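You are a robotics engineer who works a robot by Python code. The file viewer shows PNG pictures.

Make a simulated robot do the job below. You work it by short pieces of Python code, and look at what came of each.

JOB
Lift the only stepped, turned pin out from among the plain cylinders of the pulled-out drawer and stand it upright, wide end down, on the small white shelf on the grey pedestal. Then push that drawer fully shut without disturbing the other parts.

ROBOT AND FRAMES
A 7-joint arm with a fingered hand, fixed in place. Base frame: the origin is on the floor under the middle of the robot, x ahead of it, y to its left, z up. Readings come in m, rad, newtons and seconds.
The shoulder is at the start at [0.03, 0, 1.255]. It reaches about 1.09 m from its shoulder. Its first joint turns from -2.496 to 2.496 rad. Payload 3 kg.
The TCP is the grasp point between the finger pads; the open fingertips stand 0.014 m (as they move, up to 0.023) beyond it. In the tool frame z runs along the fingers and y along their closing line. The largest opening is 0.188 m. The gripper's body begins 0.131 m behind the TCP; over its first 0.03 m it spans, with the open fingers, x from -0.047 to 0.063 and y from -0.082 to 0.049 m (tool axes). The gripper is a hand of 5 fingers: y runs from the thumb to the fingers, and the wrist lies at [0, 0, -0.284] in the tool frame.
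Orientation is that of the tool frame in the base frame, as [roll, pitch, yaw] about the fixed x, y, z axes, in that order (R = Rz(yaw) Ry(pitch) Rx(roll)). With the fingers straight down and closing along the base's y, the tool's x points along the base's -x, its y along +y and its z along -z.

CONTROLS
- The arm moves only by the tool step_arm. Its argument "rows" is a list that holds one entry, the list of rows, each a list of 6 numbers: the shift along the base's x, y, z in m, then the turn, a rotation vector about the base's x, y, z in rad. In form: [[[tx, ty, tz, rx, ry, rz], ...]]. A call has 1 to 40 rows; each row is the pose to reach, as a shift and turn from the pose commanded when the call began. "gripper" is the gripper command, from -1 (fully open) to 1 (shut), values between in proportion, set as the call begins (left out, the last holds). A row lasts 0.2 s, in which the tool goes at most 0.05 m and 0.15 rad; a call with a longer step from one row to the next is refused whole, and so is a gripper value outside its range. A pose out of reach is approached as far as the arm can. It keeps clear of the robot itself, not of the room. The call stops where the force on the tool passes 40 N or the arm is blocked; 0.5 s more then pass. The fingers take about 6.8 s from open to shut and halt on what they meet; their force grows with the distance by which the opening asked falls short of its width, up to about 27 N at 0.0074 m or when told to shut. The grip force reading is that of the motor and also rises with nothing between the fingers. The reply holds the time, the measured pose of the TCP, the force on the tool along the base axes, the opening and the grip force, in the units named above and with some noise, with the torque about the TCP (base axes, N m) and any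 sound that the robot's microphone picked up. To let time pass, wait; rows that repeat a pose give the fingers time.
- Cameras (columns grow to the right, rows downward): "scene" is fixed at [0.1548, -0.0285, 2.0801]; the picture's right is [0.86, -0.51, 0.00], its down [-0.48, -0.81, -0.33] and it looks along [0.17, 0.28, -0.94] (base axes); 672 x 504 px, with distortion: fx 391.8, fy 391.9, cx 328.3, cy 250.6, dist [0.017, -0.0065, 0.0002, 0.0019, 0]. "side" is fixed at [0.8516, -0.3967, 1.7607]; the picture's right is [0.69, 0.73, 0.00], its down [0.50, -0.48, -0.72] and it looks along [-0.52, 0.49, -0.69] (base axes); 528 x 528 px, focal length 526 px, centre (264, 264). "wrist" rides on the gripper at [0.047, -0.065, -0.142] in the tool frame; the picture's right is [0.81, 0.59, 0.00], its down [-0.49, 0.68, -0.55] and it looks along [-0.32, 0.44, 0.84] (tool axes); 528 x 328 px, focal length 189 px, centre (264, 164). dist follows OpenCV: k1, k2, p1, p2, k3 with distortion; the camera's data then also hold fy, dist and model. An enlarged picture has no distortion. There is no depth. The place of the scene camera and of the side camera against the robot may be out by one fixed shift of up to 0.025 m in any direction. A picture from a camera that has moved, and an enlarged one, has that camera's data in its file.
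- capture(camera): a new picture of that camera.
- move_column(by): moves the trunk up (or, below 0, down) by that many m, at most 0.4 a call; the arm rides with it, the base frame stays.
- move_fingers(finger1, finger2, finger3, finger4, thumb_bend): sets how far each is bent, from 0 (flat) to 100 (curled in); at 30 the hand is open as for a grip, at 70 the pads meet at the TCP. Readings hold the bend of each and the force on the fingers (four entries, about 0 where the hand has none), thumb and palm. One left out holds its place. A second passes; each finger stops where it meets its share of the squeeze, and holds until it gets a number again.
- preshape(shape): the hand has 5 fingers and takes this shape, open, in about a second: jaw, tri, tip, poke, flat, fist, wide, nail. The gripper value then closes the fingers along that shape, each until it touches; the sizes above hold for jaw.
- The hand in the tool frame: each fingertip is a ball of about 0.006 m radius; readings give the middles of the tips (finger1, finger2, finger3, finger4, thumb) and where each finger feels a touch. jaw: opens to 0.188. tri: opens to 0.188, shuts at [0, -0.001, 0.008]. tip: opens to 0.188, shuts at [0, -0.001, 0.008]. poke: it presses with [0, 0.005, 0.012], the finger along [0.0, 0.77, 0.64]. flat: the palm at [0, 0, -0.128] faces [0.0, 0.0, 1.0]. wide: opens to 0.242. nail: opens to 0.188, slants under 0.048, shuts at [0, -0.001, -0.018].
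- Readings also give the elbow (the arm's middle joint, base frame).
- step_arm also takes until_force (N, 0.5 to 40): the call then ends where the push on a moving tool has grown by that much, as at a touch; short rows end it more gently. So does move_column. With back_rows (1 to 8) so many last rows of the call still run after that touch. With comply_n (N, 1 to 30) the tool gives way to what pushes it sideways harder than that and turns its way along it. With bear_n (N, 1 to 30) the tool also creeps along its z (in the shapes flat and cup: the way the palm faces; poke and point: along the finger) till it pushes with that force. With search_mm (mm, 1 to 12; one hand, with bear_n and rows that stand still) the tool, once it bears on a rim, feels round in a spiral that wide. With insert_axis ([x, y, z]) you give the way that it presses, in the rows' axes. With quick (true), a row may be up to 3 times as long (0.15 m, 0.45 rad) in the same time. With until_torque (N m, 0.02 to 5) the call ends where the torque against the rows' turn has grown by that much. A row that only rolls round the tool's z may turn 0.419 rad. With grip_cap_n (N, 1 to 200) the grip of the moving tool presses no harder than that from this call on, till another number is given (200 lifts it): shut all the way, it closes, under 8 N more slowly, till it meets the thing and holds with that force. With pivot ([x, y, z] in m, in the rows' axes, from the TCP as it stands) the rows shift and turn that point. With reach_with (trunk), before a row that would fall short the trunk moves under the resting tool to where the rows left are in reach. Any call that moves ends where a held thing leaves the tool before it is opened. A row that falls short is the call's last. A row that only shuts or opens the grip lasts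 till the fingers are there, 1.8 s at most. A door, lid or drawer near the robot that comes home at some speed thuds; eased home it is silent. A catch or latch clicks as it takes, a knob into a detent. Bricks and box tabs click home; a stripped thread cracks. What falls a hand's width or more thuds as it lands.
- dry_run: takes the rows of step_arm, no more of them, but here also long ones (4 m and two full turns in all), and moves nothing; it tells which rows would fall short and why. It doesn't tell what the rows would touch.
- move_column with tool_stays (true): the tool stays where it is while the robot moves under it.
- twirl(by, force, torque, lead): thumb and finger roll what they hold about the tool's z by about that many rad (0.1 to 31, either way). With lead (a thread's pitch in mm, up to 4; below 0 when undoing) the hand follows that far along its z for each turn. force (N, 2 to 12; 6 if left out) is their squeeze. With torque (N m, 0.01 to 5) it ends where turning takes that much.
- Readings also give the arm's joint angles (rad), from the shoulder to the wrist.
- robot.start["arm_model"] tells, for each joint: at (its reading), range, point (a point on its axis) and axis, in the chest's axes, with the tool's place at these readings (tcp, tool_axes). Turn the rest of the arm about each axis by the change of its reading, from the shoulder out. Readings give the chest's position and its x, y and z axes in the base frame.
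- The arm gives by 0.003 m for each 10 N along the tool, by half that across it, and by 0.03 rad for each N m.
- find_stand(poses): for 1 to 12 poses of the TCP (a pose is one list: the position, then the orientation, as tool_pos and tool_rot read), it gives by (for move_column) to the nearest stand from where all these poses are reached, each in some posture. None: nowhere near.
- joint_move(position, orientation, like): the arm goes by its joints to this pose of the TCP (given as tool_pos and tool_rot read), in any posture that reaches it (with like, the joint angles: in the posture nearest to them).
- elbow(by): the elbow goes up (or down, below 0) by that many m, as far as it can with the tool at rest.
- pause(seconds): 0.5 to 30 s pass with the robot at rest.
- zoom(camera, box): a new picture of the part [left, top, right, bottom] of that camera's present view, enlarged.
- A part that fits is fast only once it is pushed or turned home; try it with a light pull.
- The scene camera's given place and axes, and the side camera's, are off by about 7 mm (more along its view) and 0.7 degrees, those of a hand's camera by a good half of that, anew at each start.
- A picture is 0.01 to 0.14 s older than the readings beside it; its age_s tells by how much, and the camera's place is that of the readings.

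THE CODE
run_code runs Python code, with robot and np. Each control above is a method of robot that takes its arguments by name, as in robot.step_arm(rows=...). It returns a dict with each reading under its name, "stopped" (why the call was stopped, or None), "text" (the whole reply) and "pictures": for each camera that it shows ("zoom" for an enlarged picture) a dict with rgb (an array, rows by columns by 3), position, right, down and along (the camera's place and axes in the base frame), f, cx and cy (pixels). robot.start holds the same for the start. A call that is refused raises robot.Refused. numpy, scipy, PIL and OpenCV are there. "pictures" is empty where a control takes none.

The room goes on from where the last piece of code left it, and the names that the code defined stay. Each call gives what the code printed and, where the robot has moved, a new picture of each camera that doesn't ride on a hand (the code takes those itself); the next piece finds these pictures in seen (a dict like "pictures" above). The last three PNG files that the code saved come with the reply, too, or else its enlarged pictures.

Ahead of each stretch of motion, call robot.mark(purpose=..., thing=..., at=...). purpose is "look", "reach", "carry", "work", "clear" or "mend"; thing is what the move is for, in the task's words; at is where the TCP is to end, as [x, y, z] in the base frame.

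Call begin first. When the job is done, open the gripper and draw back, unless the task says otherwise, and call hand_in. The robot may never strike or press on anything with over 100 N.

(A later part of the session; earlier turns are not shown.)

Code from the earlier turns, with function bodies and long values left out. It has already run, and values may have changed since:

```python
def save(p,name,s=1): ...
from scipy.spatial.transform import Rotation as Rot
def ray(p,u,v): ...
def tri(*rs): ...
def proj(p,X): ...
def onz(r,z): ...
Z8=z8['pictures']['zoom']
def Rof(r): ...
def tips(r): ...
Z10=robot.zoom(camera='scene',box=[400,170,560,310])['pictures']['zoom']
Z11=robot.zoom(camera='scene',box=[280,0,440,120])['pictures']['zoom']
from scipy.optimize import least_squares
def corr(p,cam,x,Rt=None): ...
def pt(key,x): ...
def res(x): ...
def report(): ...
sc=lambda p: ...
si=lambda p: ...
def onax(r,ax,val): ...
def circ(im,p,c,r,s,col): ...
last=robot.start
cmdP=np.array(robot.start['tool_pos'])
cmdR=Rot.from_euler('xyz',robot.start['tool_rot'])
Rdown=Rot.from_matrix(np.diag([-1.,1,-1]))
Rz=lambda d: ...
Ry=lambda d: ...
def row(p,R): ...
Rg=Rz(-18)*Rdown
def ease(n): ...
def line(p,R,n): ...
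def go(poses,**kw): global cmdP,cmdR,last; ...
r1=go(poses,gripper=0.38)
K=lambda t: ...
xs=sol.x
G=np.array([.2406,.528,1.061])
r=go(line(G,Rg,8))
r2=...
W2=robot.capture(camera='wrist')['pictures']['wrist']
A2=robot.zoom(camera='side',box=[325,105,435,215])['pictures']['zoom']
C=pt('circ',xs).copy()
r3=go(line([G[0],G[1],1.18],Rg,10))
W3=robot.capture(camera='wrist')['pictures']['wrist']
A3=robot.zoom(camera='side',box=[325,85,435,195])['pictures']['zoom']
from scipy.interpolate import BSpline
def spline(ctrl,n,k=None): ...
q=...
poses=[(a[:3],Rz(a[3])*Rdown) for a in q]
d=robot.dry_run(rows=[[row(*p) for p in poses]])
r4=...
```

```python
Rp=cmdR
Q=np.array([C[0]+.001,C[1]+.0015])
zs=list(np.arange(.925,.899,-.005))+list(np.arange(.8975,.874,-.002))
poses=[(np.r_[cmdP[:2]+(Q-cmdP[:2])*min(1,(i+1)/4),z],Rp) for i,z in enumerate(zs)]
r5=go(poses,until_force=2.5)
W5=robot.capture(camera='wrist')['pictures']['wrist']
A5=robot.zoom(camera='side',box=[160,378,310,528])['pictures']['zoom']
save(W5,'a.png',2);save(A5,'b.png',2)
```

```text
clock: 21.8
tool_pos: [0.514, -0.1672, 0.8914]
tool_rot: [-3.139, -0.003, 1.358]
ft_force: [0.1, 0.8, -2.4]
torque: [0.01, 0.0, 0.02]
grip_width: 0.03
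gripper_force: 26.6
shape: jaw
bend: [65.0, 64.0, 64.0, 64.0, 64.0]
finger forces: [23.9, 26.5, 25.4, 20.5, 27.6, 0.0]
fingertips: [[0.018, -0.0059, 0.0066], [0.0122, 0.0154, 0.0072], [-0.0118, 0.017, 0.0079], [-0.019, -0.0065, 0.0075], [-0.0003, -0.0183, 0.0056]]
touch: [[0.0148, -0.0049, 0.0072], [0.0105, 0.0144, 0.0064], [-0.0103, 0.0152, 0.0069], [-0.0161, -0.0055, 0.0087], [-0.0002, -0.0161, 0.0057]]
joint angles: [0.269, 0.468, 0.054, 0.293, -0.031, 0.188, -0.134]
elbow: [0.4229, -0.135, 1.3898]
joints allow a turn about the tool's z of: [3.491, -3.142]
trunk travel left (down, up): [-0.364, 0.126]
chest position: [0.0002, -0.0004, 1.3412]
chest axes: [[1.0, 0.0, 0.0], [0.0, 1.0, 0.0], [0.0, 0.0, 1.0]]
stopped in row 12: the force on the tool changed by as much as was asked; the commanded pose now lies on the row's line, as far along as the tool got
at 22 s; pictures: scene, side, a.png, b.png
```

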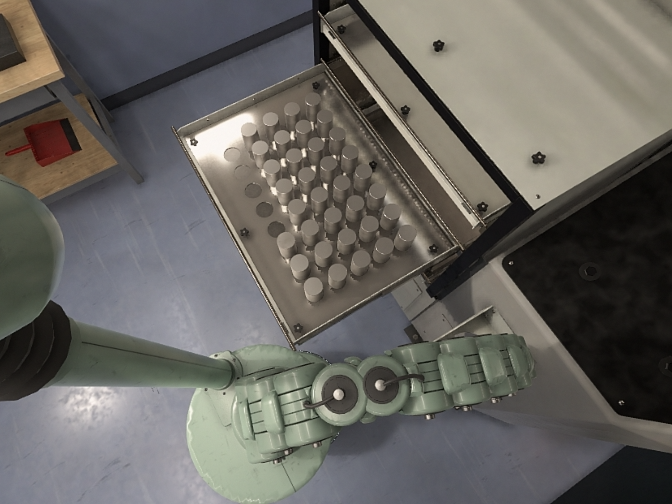

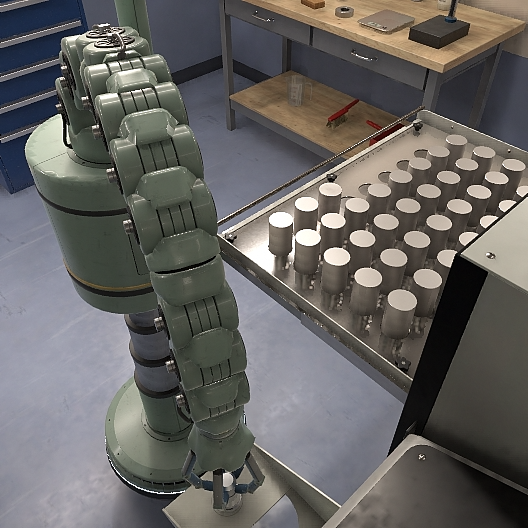

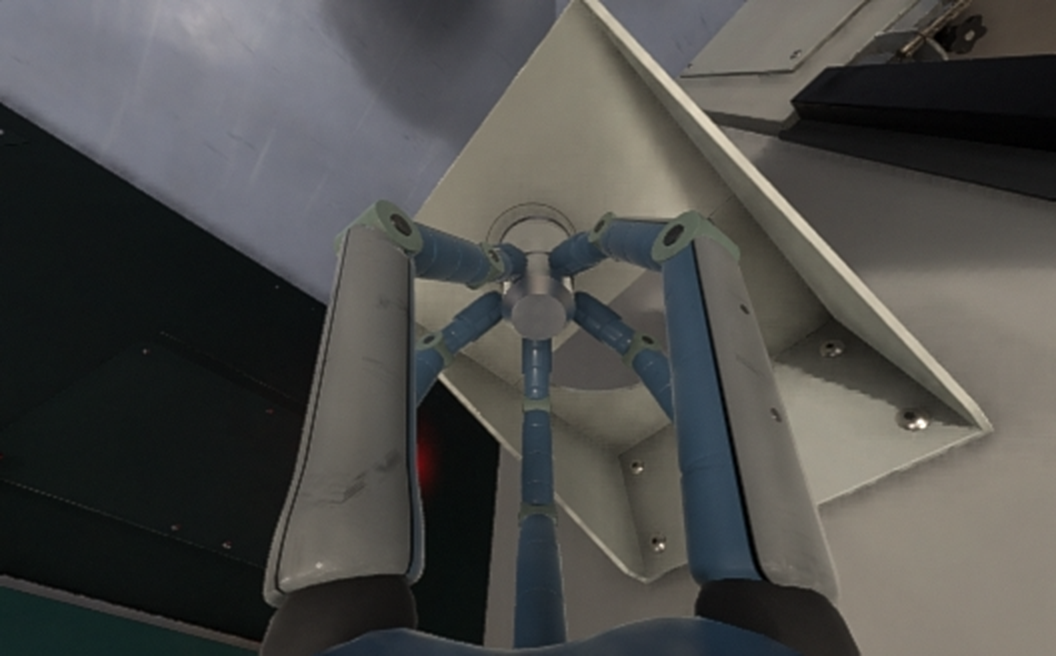

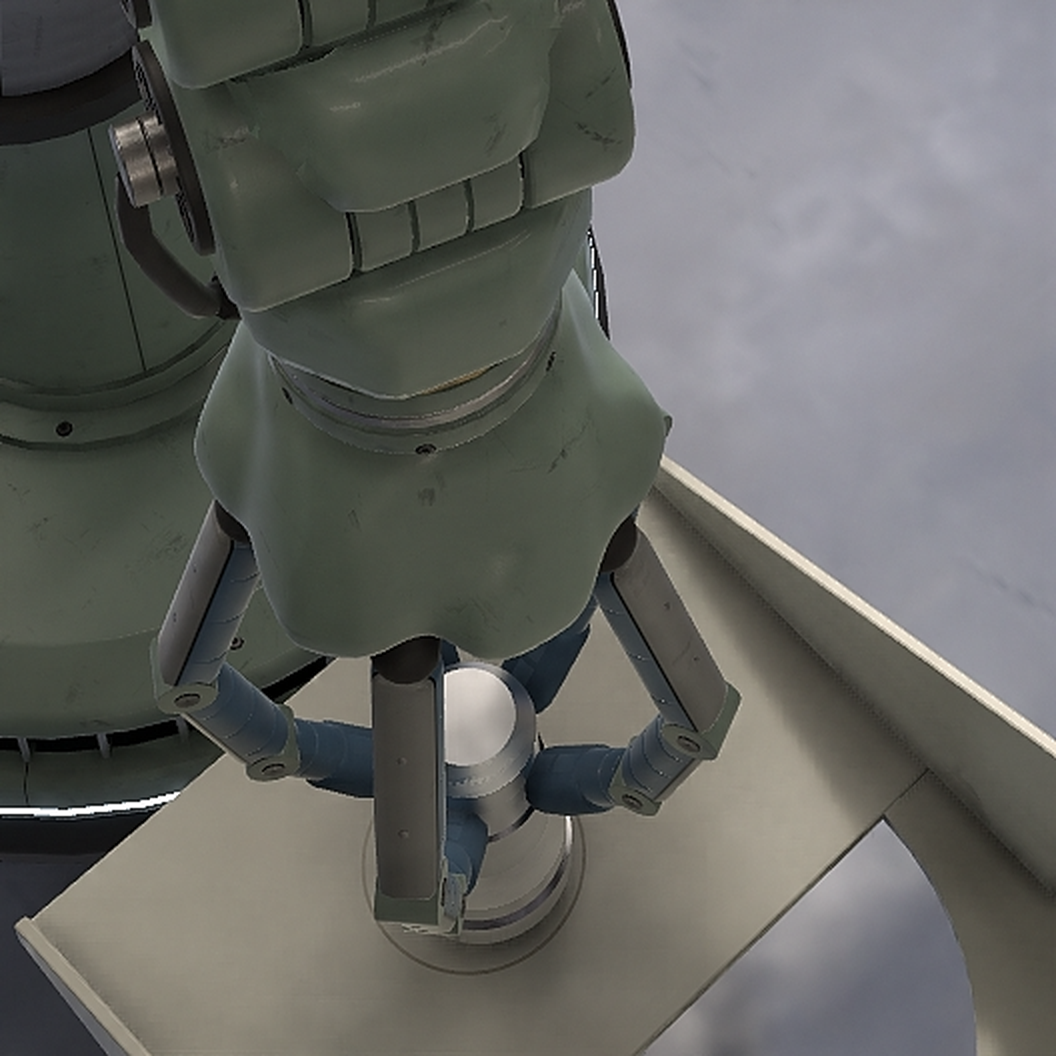

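```python
cmdR=Rp; cmdP=np.r_[Q,r5['tool_pos'][2]+0.001]
robot.mark(purpose='clear',thing='stepped pin',at=[float(Q[0]),float(Q[1]),0.97])
pd=cmdP+[0,0,-.0012]
r6=go([(pd,Rp)]*2,gripper=0.35)
if r6['grip_width']>0.048 and max(r6['finger forces'])<1:
    r7=go(line([Q[0],Q[1],.97],Rp,6))
W7=robot.capture(camera='wrist')['pictures']['wrist']
A7=robot.zoom(camera='side',box=[160,378,310,528])['pictures']['zoom']
save(W7,'a.png',2);save(A7,'b.png',2)
```

```text
clock: 22.8
tool_pos: [0.5146, -0.1659, 0.8901]
tool_rot: [-3.139, -0.003, 1.358]
ft_force: [-1.1, -0.2, 0.7]
torque: [-0.01, 0.0, 0.03]
grip_width: 0.0464
gripper_force: 0.1
shape: jaw
bend: [61.0, 60.0, 60.0, 60.0, 60.0]
finger forces: [0.0, 0.0, 0.0, 0.0, 0.1, 0.0]
fingertips: [[0.0279, -0.0093, 0.0087], [0.0175, 0.0239, 0.0073], [-0.0171, 0.0226, 0.0065], [-0.0283, -0.0083, 0.0079], [-0.001, -0.0278, 0.0068]]
joint angles: [0.269, 0.469, 0.054, 0.291, -0.031, 0.19, -0.136]
elbow: [0.4248, -0.1335, 1.3908]
joints allow a turn about the tool's z of: [3.491, -3.142]
trunk travel left (down, up): [-0.364, 0.126]
chest position: [0.0002, -0.0004, 1.3412]
chest axes: [[1.0, 0.0, 0.0], [0.0, 1.0, 0.0], [0.0, 0.0, 1.0]]
at 23 s; pictures: scene, side, a.png, b.png
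```

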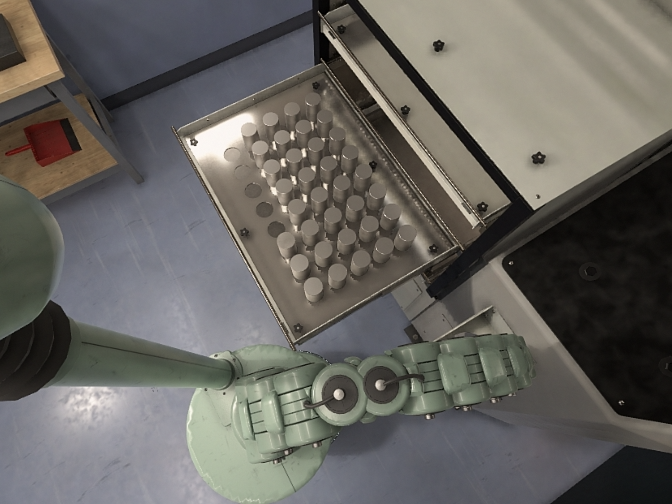

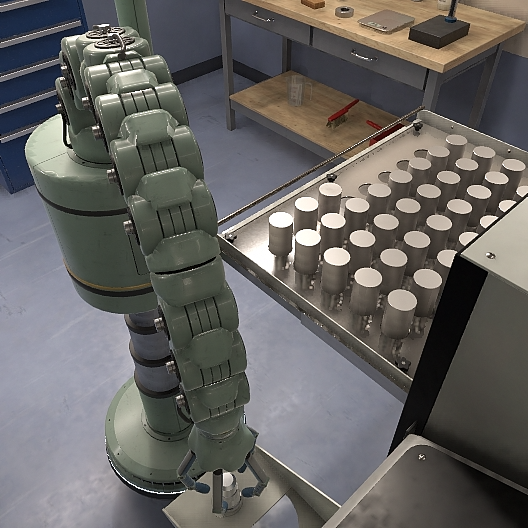

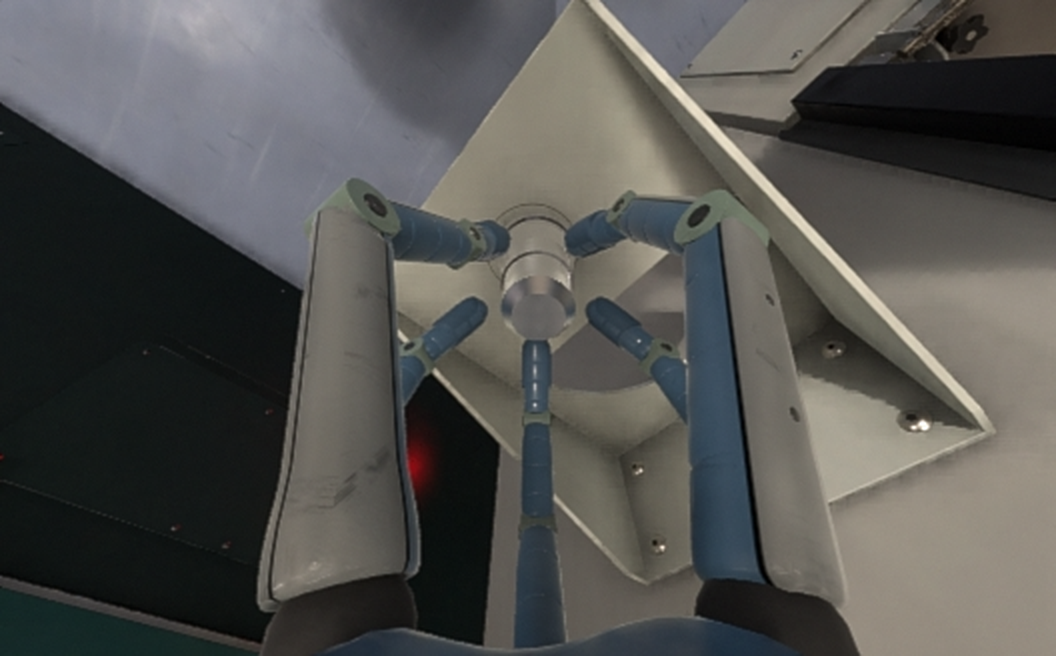

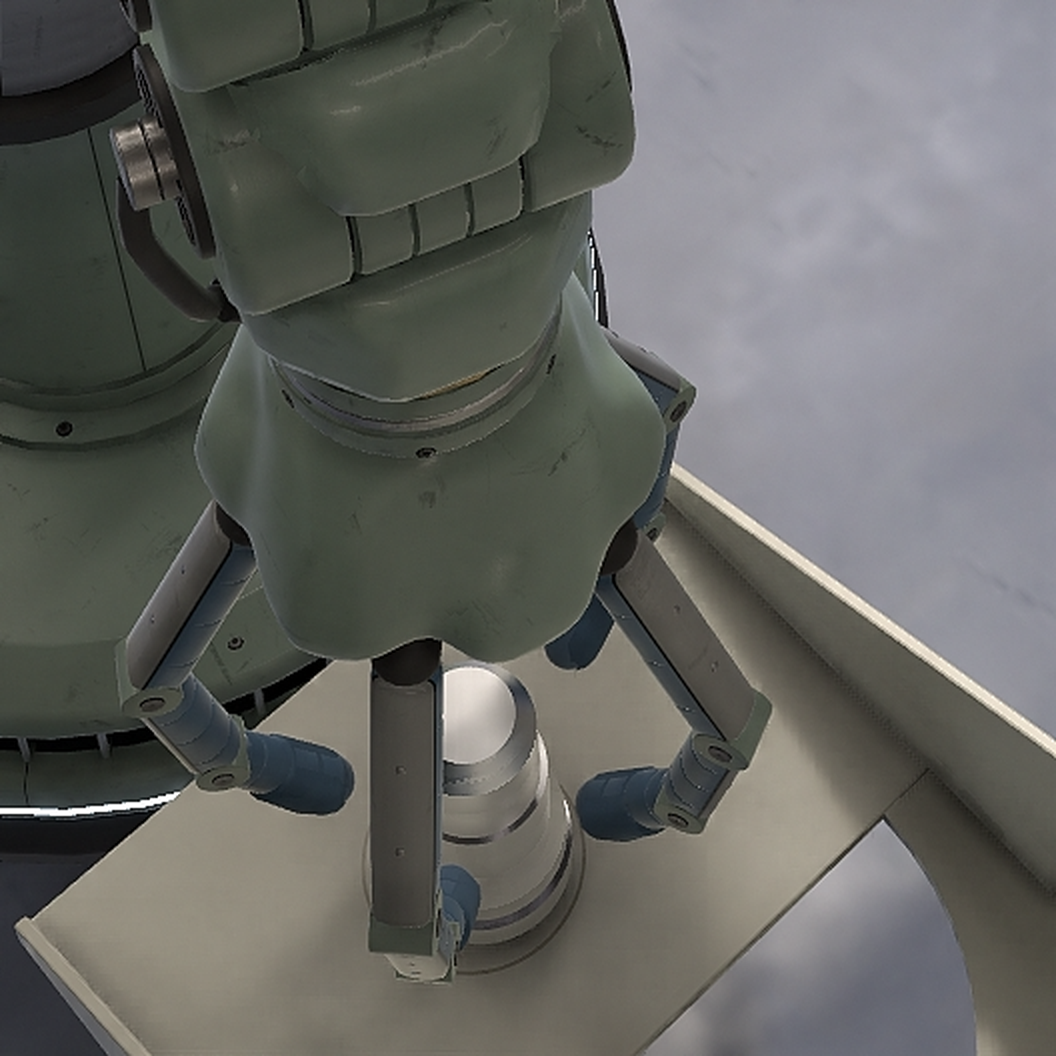

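```python
Rx=lambda d:Rot.from_euler('x',d,degrees=True)
pre=[row([Q[0],Q[1],1.0],Rp),row([.49,-.05,1.15],Rz(-95)*Rdown),row([.36,.3,1.15],Rz(-90)*Rdown)]
for y in(.5,.6):
  for tilt in(25,35,45):
    for tx in (0,20):
        Rq=Ry(-tilt)*Rx(tx)*Rz(-90)*Rdown
        rows=pre+[row([.06,y,1.13],Rq),row([.06,y,1.01],Rq),row([.35,y,1.01],Rq),row([.66,y,1.01],Rq)]
        print(y,tilt,tx,robot.dry_run(rows=[rows])['text'].split('\n')[0][:230])
```

```text
0.5 25 0 would fall short: row 4, 5, 6, 7 (row 4: the arm would meet the robot's body; short by 0.166 m and 0.192 rad; no clear posture reaches the last pose from here; it does with the tool turned by [0.175, -0.192, 0.07] rad about the ba
0.5 25 20 would fall short: row 4, 5, 6 (row 4: the arm would meet the robot's body; short by 0.159 m and 0.244 rad; another posture of the arm reaches the last pose; with reach_with the robot looks for a place from which the rows are in re
0.5 35 0 would fall short: row 4, 5, 6, 7 (row 4: the arm would meet the robot's body; short by 0.186 m and 0.332 rad; no clear posture reaches the last pose from here; it does with the tool turned by [0.209, 0.0, 0.157] rad about the base
0.5 35 20 would fall short: row 4, 5, 6, 7 (row 4: the arm would meet the robot's body; short by 0.192 m and 0.367 rad; another posture of the arm reaches the last pose; with reach_with the robot looks for a place from which the rows are in
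0.5 45 0 would fall short: row 4, 5, 6, 7 (row 4: the arm would meet the robot's body; short by 0.203 m and 0.454 rad; the last pose is in reach with the trunk moved by -0.05 m; with reach_with the robot looks for a place from which the ro
0.5 45 20 would fall short: row 4, 5, 6, 7 (row 4: the arm would meet the robot's body; short by 0.216 m and 0.524 rad; another posture of the arm reaches the last pose; with reach_with the robot looks for a place from which the rows are in
0.6 25 0 would fall short: row 7 (row 7: the arm can't take that pose from this posture; short by 0.251 m and 0.0 rad; no clear posture reaches the last pose from here; with reach_with the robot looks for a place from which the rows are in
0.6 25 20 would fall short: row 4, 5, 6, 7 (row 4: the arm would meet the robot's body; short by 0.19 m and 0.262 rad; no clear posture reaches the last pose from here; it does with the tool turned by [0.384, -0.349, 0.035] rad about the ba
0.6 35 0 would fall short: row 4, 5, 6, 7 (row 4: the arm would meet the robot's body; short by 0.223 m and 0.332 rad; no clear posture reaches the last pose from here; with reach_with the robot looks for a place from which the rows are in
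0.6 35 20 would fall short: row 4, 5, 6, 7 (row 4: the arm would meet the robot's body; short by 0.22 m and 0.367 rad; no clear posture reaches the last pose from here; it does with the tool turned by [0.192, -0.175, 0.052] rad about the ba
0.6 45 0 would fall short: row 4, 5, 6, 7 (row 4: the arm would meet the robot's body; short by 0.237 m and 0.436 rad; no clear posture reaches the last pose from here; it does with the tool turned by [0.367, 0.0, 0.367] rad about the base
0.6 45 20 would fall short: row 4, 5, 6, 7 (row 4: the arm would meet the robot's body; short by 0.247 m and 0.489 rad; the last pose is in reach with the trunk moved by -0.05 m; with reach_with the robot looks for a place from which the ro
at 23 s; pictures: scene, side
```

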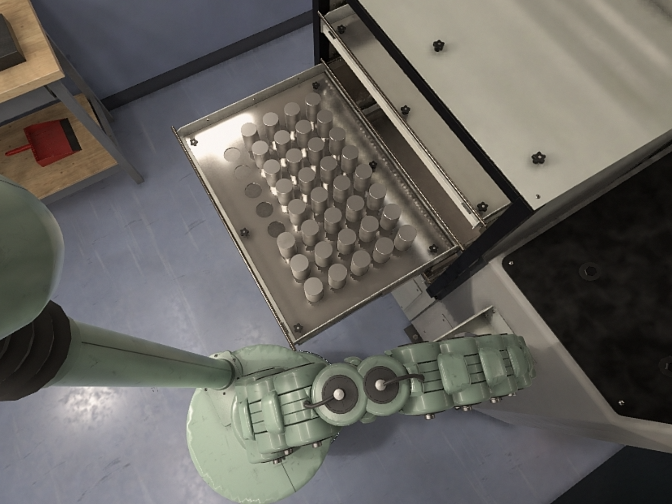

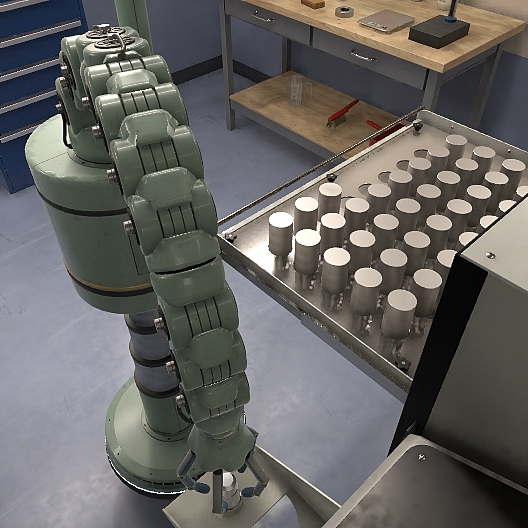

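```python
import re
for y in(.38,.44,.5):
  for tilt in(10,15,20):
    for tx in (0,15,30):
        Rq=Ry(-tilt)*Rx(tx)*Rz(-90)*Rdown
        rows=pre+[row([.055,y,1.11],Rq),row([.06,y,1.0],Rq),row([.35,y,1.0],Rq),row([.65,y,1.0],Rq)]
        print(y,tilt,tx,robot.dry_run(rows=[rows])['text'].split('\n')[0][:200])
```

```text
0.38 10 0 would fall short: row 4, 5, 6, 7 (row 4: the arm would meet the robot's body; short by 0.089 m and 0.035 rad; no clear posture reaches the last pose from here; it does with the tool turned by [0.262, 
0.38 10 15 would fall short: row 4, 5, 6 (row 4: the arm would meet the robot's body; short by 0.091 m and 0.087 rad; another posture of the arm reaches the last pose; with reach_with the robot looks for a place
0.38 10 30 would fall short: row 4, 5, 6 (row 4: joint 4 at its end (1 is at the shoulder); short by 0.139 m and 0.244 rad; another posture of the arm reaches the last pose; with reach_with the robot looks for a
0.38 15 0 would fall short: row 4, 5, 6, 7 (row 4: the arm would meet the robot's body; short by 0.101 m and 0.07 rad; no clear posture reaches the last pose from here; it does with the tool turned by [0.244, 0
0.38 15 15 would fall short: row 4, 5, 6, 7 (row 4: the arm would meet the robot's body; short by 0.115 m and 0.14 rad; another posture of the arm reaches the last pose; with reach_with the robot looks for a pla
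0.38 15 30 would fall short: row 4, 5, 6 (row 4: joint 4 at its end (1 is at the shoulder); short by 0.148 m and 0.262 rad; another posture of the arm reaches the last pose; with reach_with the robot looks for a
0.38 20 0 would fall short: row 4, 5, 6 (row 4: the arm would meet the robot's body; short by 0.127 m and 0.14 rad; another posture of the arm reaches the last pose; with reach_with the robot looks for a place 
0.38 20 15 would fall short: row 4, 5, 6, 7 (row 4: the arm would meet the robot's body; short by 0.135 m and 0.175 rad; another posture of the arm reaches the last pose; with reach_with the robot looks for a pl
0.38 20 30 would fall short: row 4, 5, 6 (row 4: joint 4 at its end (1 is at the shoulder); short by 0.157 m and 0.297 rad; another posture of the arm reaches the last pose; with reach_with the robot looks for a
0.44 10 0 would fall short: row 4, 5, 6, 7 (row 4: the arm would meet the robot's body; short by 0.122 m and 0.07 rad; no clear posture reaches the last pose from here; it does with the tool turned by [0.175, -
0.44 10 15 would fall short: row 4, 5, 6, 7 (row 4: the arm would meet the robot's body; short by 0.098 m and 0.105 rad; no clear posture reaches the last pose from here; it does with the tool turned by [0.262, 
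0.44 10 30 would fall short: row 4, 5, 6, 7 (row 4: joint 4 at its end (1 is at the shoulder); short by 0.096 m and 0.157 rad; another posture of the arm reaches the last pose; with reach_with the robot looks fo
0.44 15 0 would fall short: row 4, 5, 6, 7 (row 4: the arm would meet the robot's body; short by 0.126 m and 0.087 rad; no clear posture reaches the last pose from here; it does with the tool turned by [0.244, 
0.44 15 15 would fall short: row 4, 5, 6 (row 4: the arm would meet the robot's body; short by 0.122 m and 0.122 rad; another posture of the arm reaches the last pose; with reach_with the robot looks for a place
0.44 15 30 would fall short: row 4, 5, 6, 7 (row 4: the arm would meet the robot's body; short by 0.104 m and 0.192 rad; another posture of the arm reaches the last pose; with reach_with the robot looks for a pl
0.44 20 0 would fall short: row 4, 5, 6, 7 (row 4: the arm would meet the robot's body; short by 0.139 m and 0.14 rad; no clear posture reaches the last pose from here; it does with the tool turned by [0.244, 0
0.44 20 15 would fall short: row 4, 5, 6 (row 4: the arm would meet the robot's body; short by 0.142 m and 0.175 rad; another posture of the arm reaches the last pose; with reach_with the robot looks for a place
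0.44 20 30 would fall short: row 4, 5, 6 (row 4: the arm would meet the robot's body; short by 0.114 m and 0.209 rad; another posture of the arm reaches the last pose; with reach_with the robot looks for a place
0.5 10 0 would fall short: row 4, 5, 7 (row 4: the arm would meet the robot's body; short by 0.124 m and 0.07 rad; no clear posture reaches the last pose from here; it does with the tool turned by [0.367, -0.3
0.5 10 15 would fall short: row 4, 5, 6, 7 (row 4: the arm would meet the robot's body; short by 0.114 m and 0.105 rad; no clear posture reaches the last pose from here; it does with the tool turned by [0.192, 
0.5 10 30 would fall short: row 4, 5, 6, 7 (row 4: the arm would meet the robot's body; short by 0.08 m and 0.122 rad; no clear posture reaches the last pose from here; it does with the tool turned by [0.192, -
0.5 15 0 would fall short: row 4, 5, 7 (row 4: the arm would meet the robot's body; short by 0.149 m and 0.105 rad; no clear posture reaches the last pose from here; it does with the tool turned by [0.349, -0.
0.5 15 15 would fall short: row 4, 5, 6, 7 (row 4: the arm would meet the robot's body; short by 0.132 m and 0.122 rad; no clear posture reaches the last pose from here; it does with the tool turned by [0.192, 
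0.5 15 30 would fall short: row 4, 5, 6, 7 (row 4: the arm would meet the robot's body; short by 0.091 m and 0.14 rad; the last pose is in reach with the trunk moved by -0.05 m; with reach_with the robot looks 
0.5 20 0 would fall short: row 4, 5, 6, 7 (row 4: the arm would meet the robot's body; short by 0.16 m and 0.157 rad; no clear posture reaches the last pose from here; it does with the tool turned by [0.175, -
0.5 20 15 would fall short: row 4, 5, 6, 7 (row 4: the arm would meet the robot's body; short by 0.149 m and 0.175 rad; no clear posture reaches the last pose from here; it does with the tool turned by [0.244, 
0.5 20 30 would fall short: row 4, 5, 6, 7 (row 4: the arm would meet the robot's body; short by 0.158 m and 0.262 rad; another posture of the arm reaches the last pose; with reach_with the robot looks for a pl
at 23 s; pictures: scene, side
```

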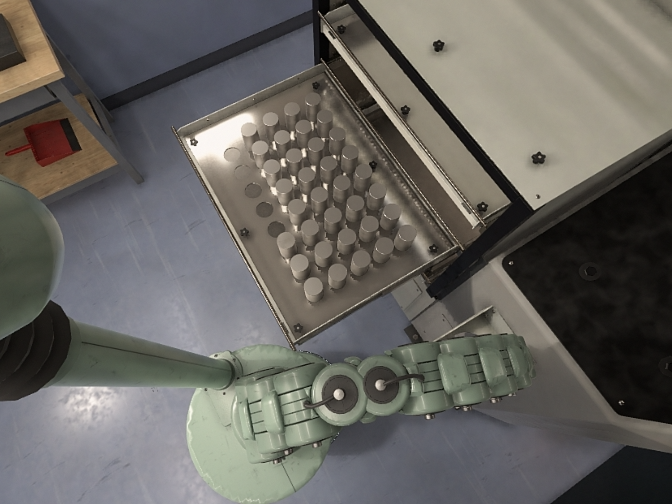

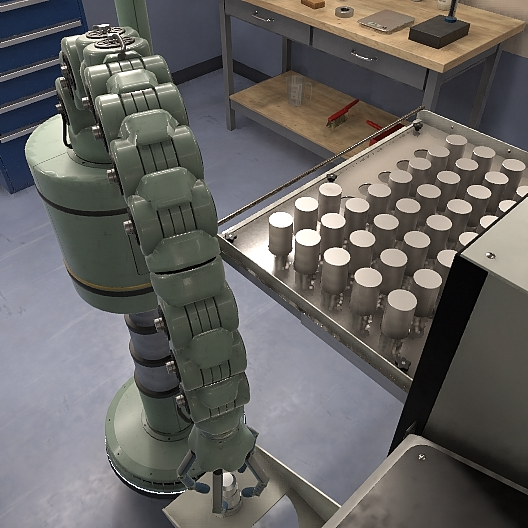

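```python
def fkq(q,L,pts=False):
    L2,a23,L3,a34,L4,a46,L6=L
    p=np.array([.03,0,1.3413]);R=Rot.from_euler('z',-q[0]).as_matrix();out=[p]
    def ry(a):c,s=np.cos(a),np.sin(a);return np.array([[c,0,s],[0,1,0],[-s,0,c]])
    def rx(a):c,s=np.cos(a),np.sin(a);return np.array([[1,0,0],[0,c,-s],[0,s,c]])
    def rz(a):c,s=np.cos(a),np.sin(a);return np.array([[c,-s,0],[s,c,0],[0,0,1]])
    for M,l in[(ry(q[1]),L2),(ry(q[1]),L2),(ry(q[1]),a23),(rx(q[2]),L3),(rx(q[2]),a34),(ry(q[3]),L4),(ry(q[3]),L4),(ry(q[3]),L4),(ry(q[3])@rz(q[4]),a46),(ry(q[5]),L6),(ry(q[5]),L6),(ry(q[5])@rz(q[6]+np.pi/2),.284)]:
        R=R@M;p=p+R[:,2]*l;out.append(p)
    return (np.array(out),R) if pts else (p,R)
recs=[robot.start,r1,r2,r3,r4,r5]
def rs(L):
    o=[]
    for r in recs:
        P_,R=fkq(r['joint angles'],L,True);o+=list(P_[-1]-r['tool_pos'])+list(P_[8]-r['elbow'])
    P_,R=fkq(robot.start['joint angles'],L,True);am=np.array(robot.start['arm_model']['point'])+[0,0,1.3413]
    o+=list(P_[2]-am[1])+list(P_[4]-am[2])
    return np.r_[o,(L-.06)*.02]
sL=least_squares(rs,np.full(7,.06));LL=sL.x;print(LL,np.abs(sL.fun).max())
for r in recs: print((Rot.from_matrix(fkq(r['joint angles'],LL)[1])*Rot.from_matrix(Rof(r)).inv()).as_rotvec())
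pre=[row([Q[0],Q[1],1.0],Rp),row([.5,-.075,1.148],Rz(-92)*Rdown),row([.443,.166,1.16],Rz(-64)*Rdown),row([.34,.38,1.16],Rz(-37)*Rdown)]
for y in(.46,.52):
  for yaw in(-18,18,54):
    for tilt in(0,10,20):
        Rq=Ry(-tilt)*Rz(yaw)*Rdown
        rows=pre+[row([.2,y,1.16],Ry(-tilt/2)*Rz((yaw-30)/2)*Rdown),row([.055,y,1.12],Rq),row([.06,y,1.0],Rq),row([.35,y,1.0],Rq)]
        print(y,yaw,tilt,robot.dry_run(rows=[rows])['text'].split('\n')[0][:130])
```

```text
[0.061  0.0596 0.061  0.0579 0.0615 0.1165 0.0609] 0.0025188661909918975
[ 0.0014  0.0007 -0.0013]
[ 0.0035 -0.0021  0.0032]
[-0.0019 -0.0005 -0.0004]
[-0.0054  0.0009  0.0017]
[-0.0031 -0.0039  0.0004]
[-0.0026 -0.0032 -0.0025]
0.46 -18 0 would fall short: row 6, 7 (row 6: the arm would meet the robot's body; short by 0.047 m and 0.035 rad; another posture of the arm
0.46 -18 10 would fall short: row 6, 7 (row 6: the arm would meet the robot's body; short by 0.101 m and 0.087 rad; another posture of the arm
0.46 -18 20 would fall short: row 6, 7, 8 (row 6: the arm would meet the robot's body; short by 0.129 m and 0.175 rad; another posture of the 
0.46 18 0 would fall short: row 6, 7 (row 6: the arm would meet the robot's body; short by 0.055 m and 0.157 rad; another posture of the arm
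0.46 18 10 would fall short: row 6, 7 (row 6: the arm would meet the robot's body; short by 0.093 m and 0.262 rad; another posture of the arm
0.46 18 20 would fall short: row 6, 7, 8 (row 6: the arm would meet the robot's body; short by 0.131 m and 0.401 rad; another posture of the 
0.46 54 0 would fall short: row 6, 7 (row 6: the arm would meet the robot's body; short by 0.048 m and 0.227 rad; another posture of the arm
0.46 54 10 would fall short: row 6, 7 (row 6: the arm would meet the robot's body; short by 0.106 m and 0.506 rad; another posture of the arm
0.46 54 20 would fall short: row 6, 7, 8 (row 6: the arm would meet the robot's body; short by 0.124 m and 0.628 rad; another posture of the 
0.52 -18 0 every row is in reach
0.52 -18 10 every row is in reach
0.52 -18 20 every row is in reach
0.52 18 0 every row is in reach
0.52 18 10 every row is in reach
0.52 18 20 every row is in reach
0.52 54 0 every row is in reach
0.52 54 10 every row is in reach
0.52 54 20 every row is in reach
at 23 s; pictures: scene, side
```

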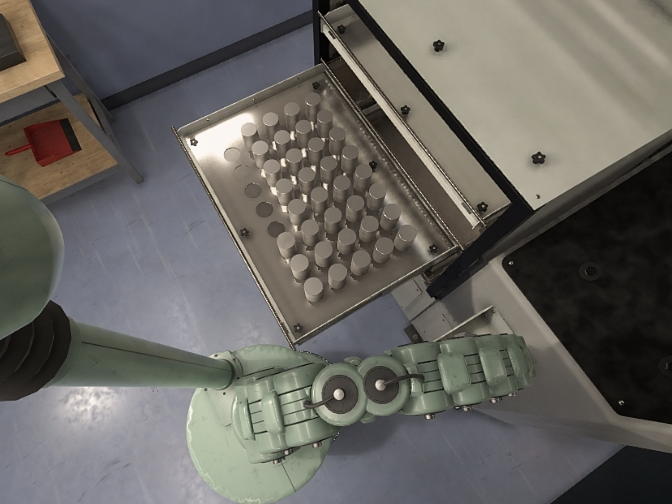

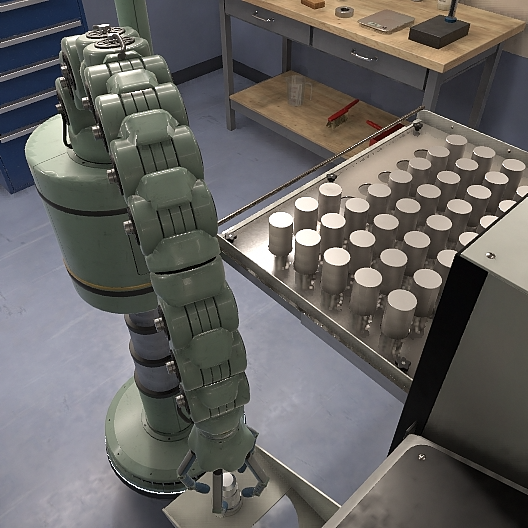

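```python
rng=np.array(robot.start['arm_model']['range'])
def ik(p,R,q0,w=0.002):
    Rm=R.as_matrix()
    def f(q):
        a,b=fkq(q,LL);return np.r_[a-p,0.3*Rot.from_matrix(b@Rm.T).as_rotvec(),w*(q-q0)]
    s=least_squares(f,np.clip(q0,rng[:,0]+1e-3,rng[:,1]-1e-3),bounds=(rng[:,0],rng[:,1]));return s.x,np.linalg.norm(s.fun[:6])
for tilt in(20,30,40,50):
    for tx in(10,20,30,40):
        Rq=Ry(-tilt)*Rx(tx)*Rz(-18)*Rdown
        q,e=ik(np.array([.66,.52,1.015]),Rq,np.array([-.65,.45,0,.1,0,.2,0.]))
        q2,e2=ik(np.array([.07,.52,1.015]),Rq,np.array([-1.05,.35,-.35,.25,.4,.3,0.]))
        print(tilt,tx,q.round(2),round(e,4),'|',q2.round(2),round(e2,4))
```

```text
20 10 [-0.72  0.63 -0.   -0.08 -0.1   0.38 -0.54] 0.0359 | [-1.12  0.32 -0.61  0.32  0.33  0.21  0.67] 0.0
20 20 [-0.66  0.63  0.   -0.08  0.08  0.35 -0.68] 0.0152 | [-1.36  0.29 -0.56  0.44  0.69  0.06  0.38] 0.0
20 30 [-0.58  0.64 -0.   -0.08  0.31  0.33 -0.87] 0.0007 | [-1.63  0.31 -0.32  0.54  0.62 -0.12  0.25] 0.0
20 40 [-0.26  0.65 -0.16 -0.04  0.45  0.27 -1.06] 0.0001 | [-1.72  0.34 -0.19  0.59  0.52 -0.28  0.24] 0.0
30 10 [-0.77  0.64 -0.01 -0.08 -0.27  0.35 -0.44] 0.0121 | [-1.13  0.36 -0.63  0.28 -0.04  0.29  1.02] 0.0
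30 20 [-0.56  0.57 -0.1   0.04 -0.16  0.22 -0.5 ] 0.0 | [-1.35  0.32 -0.63  0.39 -0.03  0.14  1.15] 0.0001
30 30 [-0.23  0.58 -0.27  0.06 -0.    0.16 -0.67] 0.0 | [-1.73  0.34 -0.3   0.51  1.26 -0.15 -0.38] 0.0001
30 40 [ 0.01  0.65 -0.37  0.01  0.19  0.16 -1.  ] 0.0001 | [-1.77  0.36 -0.38  0.56  0.93 -0.22  0.2 ] 0.0
40 10 [-0.88  0.59  0.03  0.03 -0.56  0.23 -0.16] 0.0 | [-1.16  0.42 -0.62  0.23 -0.36  0.38  1.23] 0.0
40 20 [-0.92  0.53  0.11  0.14 -0.5   0.08 -0.25] 0.0 | [-1.35  0.37 -0.63  0.35 -0.37  0.24  1.44] 0.0001
40 30 [-0.56  0.52 -0.08  0.19 -0.36 -0.01 -0.36] 0.0 | [-1.53  0.36 -0.63  0.44 -0.77  0.15  1.99] 0.0002
40 40 [-0.39  0.53 -0.13  0.2  -0.9  -0.09  0.12] 0.0001 | [-1.88  0.39 -0.27  0.54  1.21 -0.27 -0.25] 0.0
50 10 [-1.33  0.65  0.29  0.   -0.55  0.19 -0.11] 0.0 | [-1.27  0.49 -0.56  0.2  -0.64  0.47  1.33] 0.0
50 20 [-0.11  0.65 -0.46  0.05 -1.33  0.21  0.39] 0.0001 | [-1.32  0.44 -0.63  0.29 -0.61  0.37  1.53] 0.0001
50 30 [-1.06  0.53  0.25  0.21 -0.29 -0.09 -0.62] 0.0 | [-1.49  0.41 -0.63  0.38 -0.77  0.27  1.88] 0.0001
50 40 [-0.58  0.53 -0.02  0.24 -0.39 -0.16 -0.52] 0.0 | [-1.63  0.42 -0.63  0.46 -1.13  0.24  2.38] 0.0002
at 23 s; pictures: none, as the robot has not moved
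```

```python
a=tri(ray(sc(Z8),223,151),ray(si(A3),900/2,326/2));b=tri(ray(sc(Z8),243,145),ray(si(A3),929/2,341/2));print(a,b)
print('ring',tri(ray(sc(Z8),191,113),ray(si(A3),922/2,224/2)))
yy=a[0][1]
for n,uv in {'top front':(363,217),'top back':(382,207),'bottom':(363,270),'side top':(345,165),'side bot':(346,272),'ring':(345,133)}.items():
    print(n,onax(ray(sc(Z11),uv[0]/2,uv[1]/2),1,yy))
print('upper knob L',onax(ray(sc(Z11),515/2,233/2),1,pt('kFL',xs)[1]),pt('kFL',xs))
print('upper knob R',onax(ray(sc(Z10),696/2,261/2),1,pt('kFR',xs)[1]),pt('kFR',xs))
# finger geometry from finger 3 in A2
R2=Rof(r2);p2=np.array(r2['tool_pos']);er=R2@np.array([-.588,.809,0]);n=np.cross(er,R2[:,2])
for nm,uv in {'base':(722,135),'pip':(766,408),'dip':(669,567)}.items():
    o,d=ray(si(A2),uv[0]/2,uv[1]/2);X=o+d*((p2-o)@n)/(d@n);print(nm,(X-p2)@er,(X-p2)@R2[:,2])
```

```text
(array([0.1244, 0.895 , 1.0018]), [0.00017018687681430298, 0.000170186876814047]) (array([0.1361, 0.8927, 1.0024]), [0.00028532155527106866, 0.0002853215552711631])
ring (array([0.1192, 0.9044, 1.0297]), [5.590581961884361e-05, 5.590581961910315e-05])
top front [0.6653 0.895  1.1814]
top back [0.6733 0.895  1.1822]
bottom [0.6653 0.895  1.1588]
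side top [0.6578 0.895  1.206 ]
side bot [0.658  0.895  1.1612]
ring [0.6578 0.895  1.2188]
upper knob L [0.6987 0.8447 1.1982] [0.154  0.8447 1.0156]
upper knob R [0.6974 0.1588 1.2017] [0.1526 0.1588 1.0147]
base 0.03980050789866344 -0.13013882720135392
pip 0.06157234742272491 -0.061916777982865115
dip 0.04666033303744906 -0.016288837373792515
at 23 s; pictures: none, as the robot has not moved
```

```python
from scipy.optimize import brentq
prof=np.array([[.04,-.13],[.052,-.06],[.034,-.015],[.006,.008]])
def fpts(ang):
    e=np.array([np.cos(np.radians(ang)),np.sin(np.radians(ang)),0]);o=[]
    for a,b in zip(prof[:-1],prof[1:]):
        for s in np.linspace(0,1,80): r,z=a+(b-a)*s;o.append(r*e+[0,0,z])
    return np.array(o)
F3,F4=fpts(126),fpts(198)
dipm=(F3[159]+F4[159])/2
BZ=1.03;BY=.525
def pushpose(bx,th,tx,dz=-.008):
    def parts(yaw):
        R=Rx(tx)*Ry(-th)*Rz(yaw)*Rdown;m=R.apply(dipm);p=np.array([0,BY-m[1],BZ+dz-m[2]]);xs_=[]
        for F in(F3,F4):
            w=R.apply(F)+p;h=.0125**2-(w[:,2]-BZ)**2;xs_.append((w[h>0,0]+np.sqrt(h[h>0])).max())
        return R,p,xs_
    yaw=brentq(lambda y:np.subtract(*parts(y)[2]),-40,5)
    R,p,x_=parts(yaw);p[0]=bx-x_[0];return p,R,yaw
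def sched(bx):
    s=np.clip((bx-.13)/(.60-.13),0,1)
    return pushpose(bx,16+22*s,26*s,-.012+.004*s)
for bx in np.linspace(.095,.68,8):
    p,R,yaw=sched(bx);print(round(bx,3),p,R.as_matrix()[:,2],round(yaw,1))
ps,Rs,_=sched(.097)
def transit(p0,n=38):
    q=spline([[*p0,-102,0],[Q[0],Q[1],1.07,-102,0],[.49,-.05,1.165,-90,0],[.42,.2,1.16,-60,2],[.25,.48,1.155,-28,8],[.06,BY+.01,1.15,-18,14],[.035,BY,1.07,-18,16],[*ps,-18,16]],n)
    return [(a[:3],Ry(-a[4])*Rz(a[3])*Rdown) for a in q],q
tp,q=transit([Q[0],Q[1],.95]);print(q[::2],np.linalg.norm(np.diff(q[:,:3],axis=0),axis=1).max())
allp=[(np.array([Q[0],Q[1],.95]),Rp)]+tp[1::2]+[sched(bx)[:2] for bx in np.linspace(.12,.685,18)]
print(robot.dry_run(rows=[[row(*p) for p in allp]])['text'])
```

```text
0.095 [0.0598 0.525  0.996 ] [ 0.2756  0.     -0.9613] -18.0
0.179 [0.1447 0.5261 0.9956] [ 0.3136  0.0445 -0.9485] -18.0
0.262 [0.2306 0.5278 0.995 ] [ 0.3776  0.1178 -0.9184] -17.4
0.346 [0.3165 0.5294 0.9946] [ 0.4399  0.1857 -0.8786] -16.2
0.429 [0.4023 0.5309 0.9944] [ 0.5001  0.2468 -0.83  ] -14.3
0.513 [0.4882 0.5322 0.9943] [ 0.558   0.2998 -0.7738] -11.7
0.596 [0.5742 0.5335 0.9944] [ 0.6134  0.3438 -0.7111] -9.0
0.68 [0.6579 0.5336 0.9944] [ 0.6157  0.3454 -0.7083] -8.9
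[[   0.5127   -0.1663    0.9523 -101.9993    0.    ]
 [   0.5126   -0.1657    0.9701 -101.9408    0.0001]
 [   0.5118   -0.1618    1.0034 -101.5333    0.0015]
 [   0.509    -0.1481    1.0487 -100.0982    0.0129]
 [   0.5019   -0.1147    1.0968  -96.5293    0.069 ]
 [   0.4889   -0.0576    1.133   -90.2653    0.2455]
 [   0.4706    0.0146    1.1528  -82.0311    0.629 ]
 [   0.4467    0.0939    1.1602  -72.7444    1.2845]
 [   0.4162    0.1754    1.1605  -63.1319    2.2423]
 [   0.3785    0.2562    1.159   -53.7018    3.5043]
 [   0.3341    0.3334    1.1576  -44.7143    5.0271]
 [   0.283     0.4038    1.156   -36.3942    6.777 ]
 [   0.2238    0.462     1.1543  -29.179     8.759 ]
 [   0.1577    0.5014    1.1501  -23.6647   10.9385]
 [   0.0937    0.5218    1.1349  -20.0393   13.1799]
 [   0.0526    0.5268    1.0947  -18.3453   15.0531]
 [   0.0485    0.5257    1.0479  -18.0309   15.7991]
 [   0.0555    0.5251    1.0151  -18.0012   15.9763]
 [   0.061     0.525     0.9982  -18.       15.9997]] 0.04467702354542533
every row is in reach
fingertips at the last pose, as now bent (base frame): [[0.641, 0.541, 0.965], [0.656, 0.569, 0.991], [0.688, 0.551, 1.012], [0.694, 0.513, 0.997], [0.664, 0.506, 0.968]]
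at 23 s; pictures: scene, side
```

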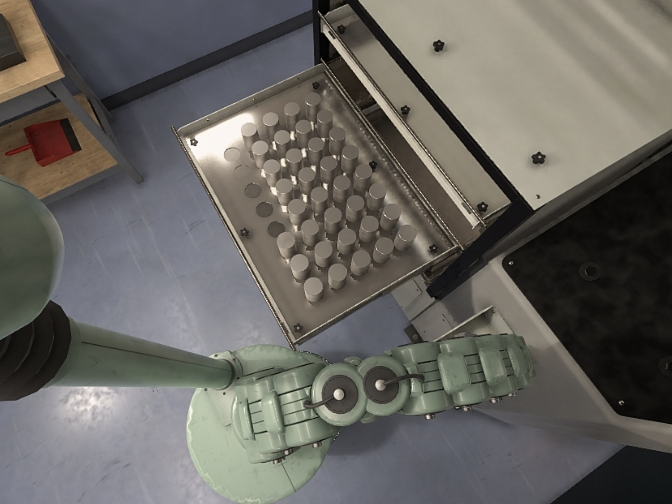

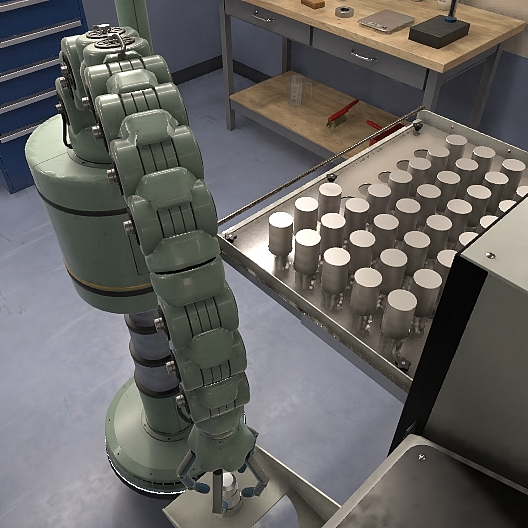

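```python
robot.mark(purpose='clear',thing='stepped pin',at=[float(Q[0]),float(Q[1]),0.95])
r7=go(line([Q[0],Q[1],.95],Rp,5))
if r7['stopped'] is None:
    robot.mark(purpose='reach',thing='drawer',at=ps.tolist())
    r8=go(tp,gripper=1)
W8=robot.capture(camera='wrist')['pictures']['wrist'];W8['Rt']=Rof(last)
A8=robot.zoom(camera='side',box=[230,70,370,210])['pictures']['zoom']
B8=robot.zoom(camera='side',box=[160,378,310,528])['pictures']['zoom']
save(W8,'a.png',2);save(A8,'b.png',1.5);save(B8,'c.png',1.5)
```

```text
clock: 24.3
tool_pos: [0.5119, -0.1654, 0.9468]
tool_rot: [-3.139, -0.001, 1.358]
ft_force: [0.0, 0.2, -0.3]
torque: [0.0, 0.03, -0.02]
grip_width: 0.0598
gripper_force: 0.1
shape: jaw
bend: [57.0, 57.0, 57.0, 57.0, 57.0]
finger forces: [0.0, 0.0, 0.0, 0.1, 0.0, 0.0]
fingertips: [[0.0356, -0.0106, 0.0078], [0.0222, 0.0294, 0.0083], [-0.0224, 0.0307, 0.0068], [-0.0347, -0.0106, 0.0079], [0.0002, -0.0361, 0.0078]]
joint angles: [0.278, 0.414, 0.051, 0.323, -0.056, 0.204, -0.113]
elbow: [0.414, -0.1359, 1.441]
joints allow a turn about the tool's z of: [3.142, -2.793]
trunk travel left (down, up): [-0.364, 0.126]
chest position: [-0.0002, -0.0004, 1.3413]
chest axes: [[1.0, 0.0, 0.0002], [0.0, 1.0, 0.0], [-0.0002, 0.0, 1.0]]
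clock: 32.3
tool_pos: [0.0612, 0.5255, 0.9942]
tool_rot: [3.055, 0.262, 2.813]
ft_force: [-0.3, 0.0, 0.4]
torque: [0.02, 0.02, 0.03]
grip_width: 0.0
gripper_force: 3.0
shape: jaw
bend: [68.0, 71.0, 69.0, 69.0, 70.0]
finger forces: [0.2, 0.0, 0.1, 0.0, 0.0, 0.0]
fingertips: [[0.009, -0.003, 0.009], [0.0006, 0.0021, 0.0082], [-0.0052, 0.0078, 0.0079], [-0.0067, -0.0012, 0.0098], [0.0002, -0.0081, 0.0076]]
joint angles: [-1.056, 0.41, -0.496, 0.218, 0.042, 0.337, 0.724]
elbow: [-0.0016, 0.3805, 1.4423]
joints allow a turn about the tool's z of: [2.269, -3.665]
trunk travel left (down, up): [-0.364, 0.126]
chest position: [0.0001, -0.0003, 1.3412]
chest axes: [[1.0, 0.0, 0.0], [0.0, 1.0, 0.0], [0.0, 0.0, 1.0]]
at 32 s; pictures: scene, side, a.png, b.png, c.png
```

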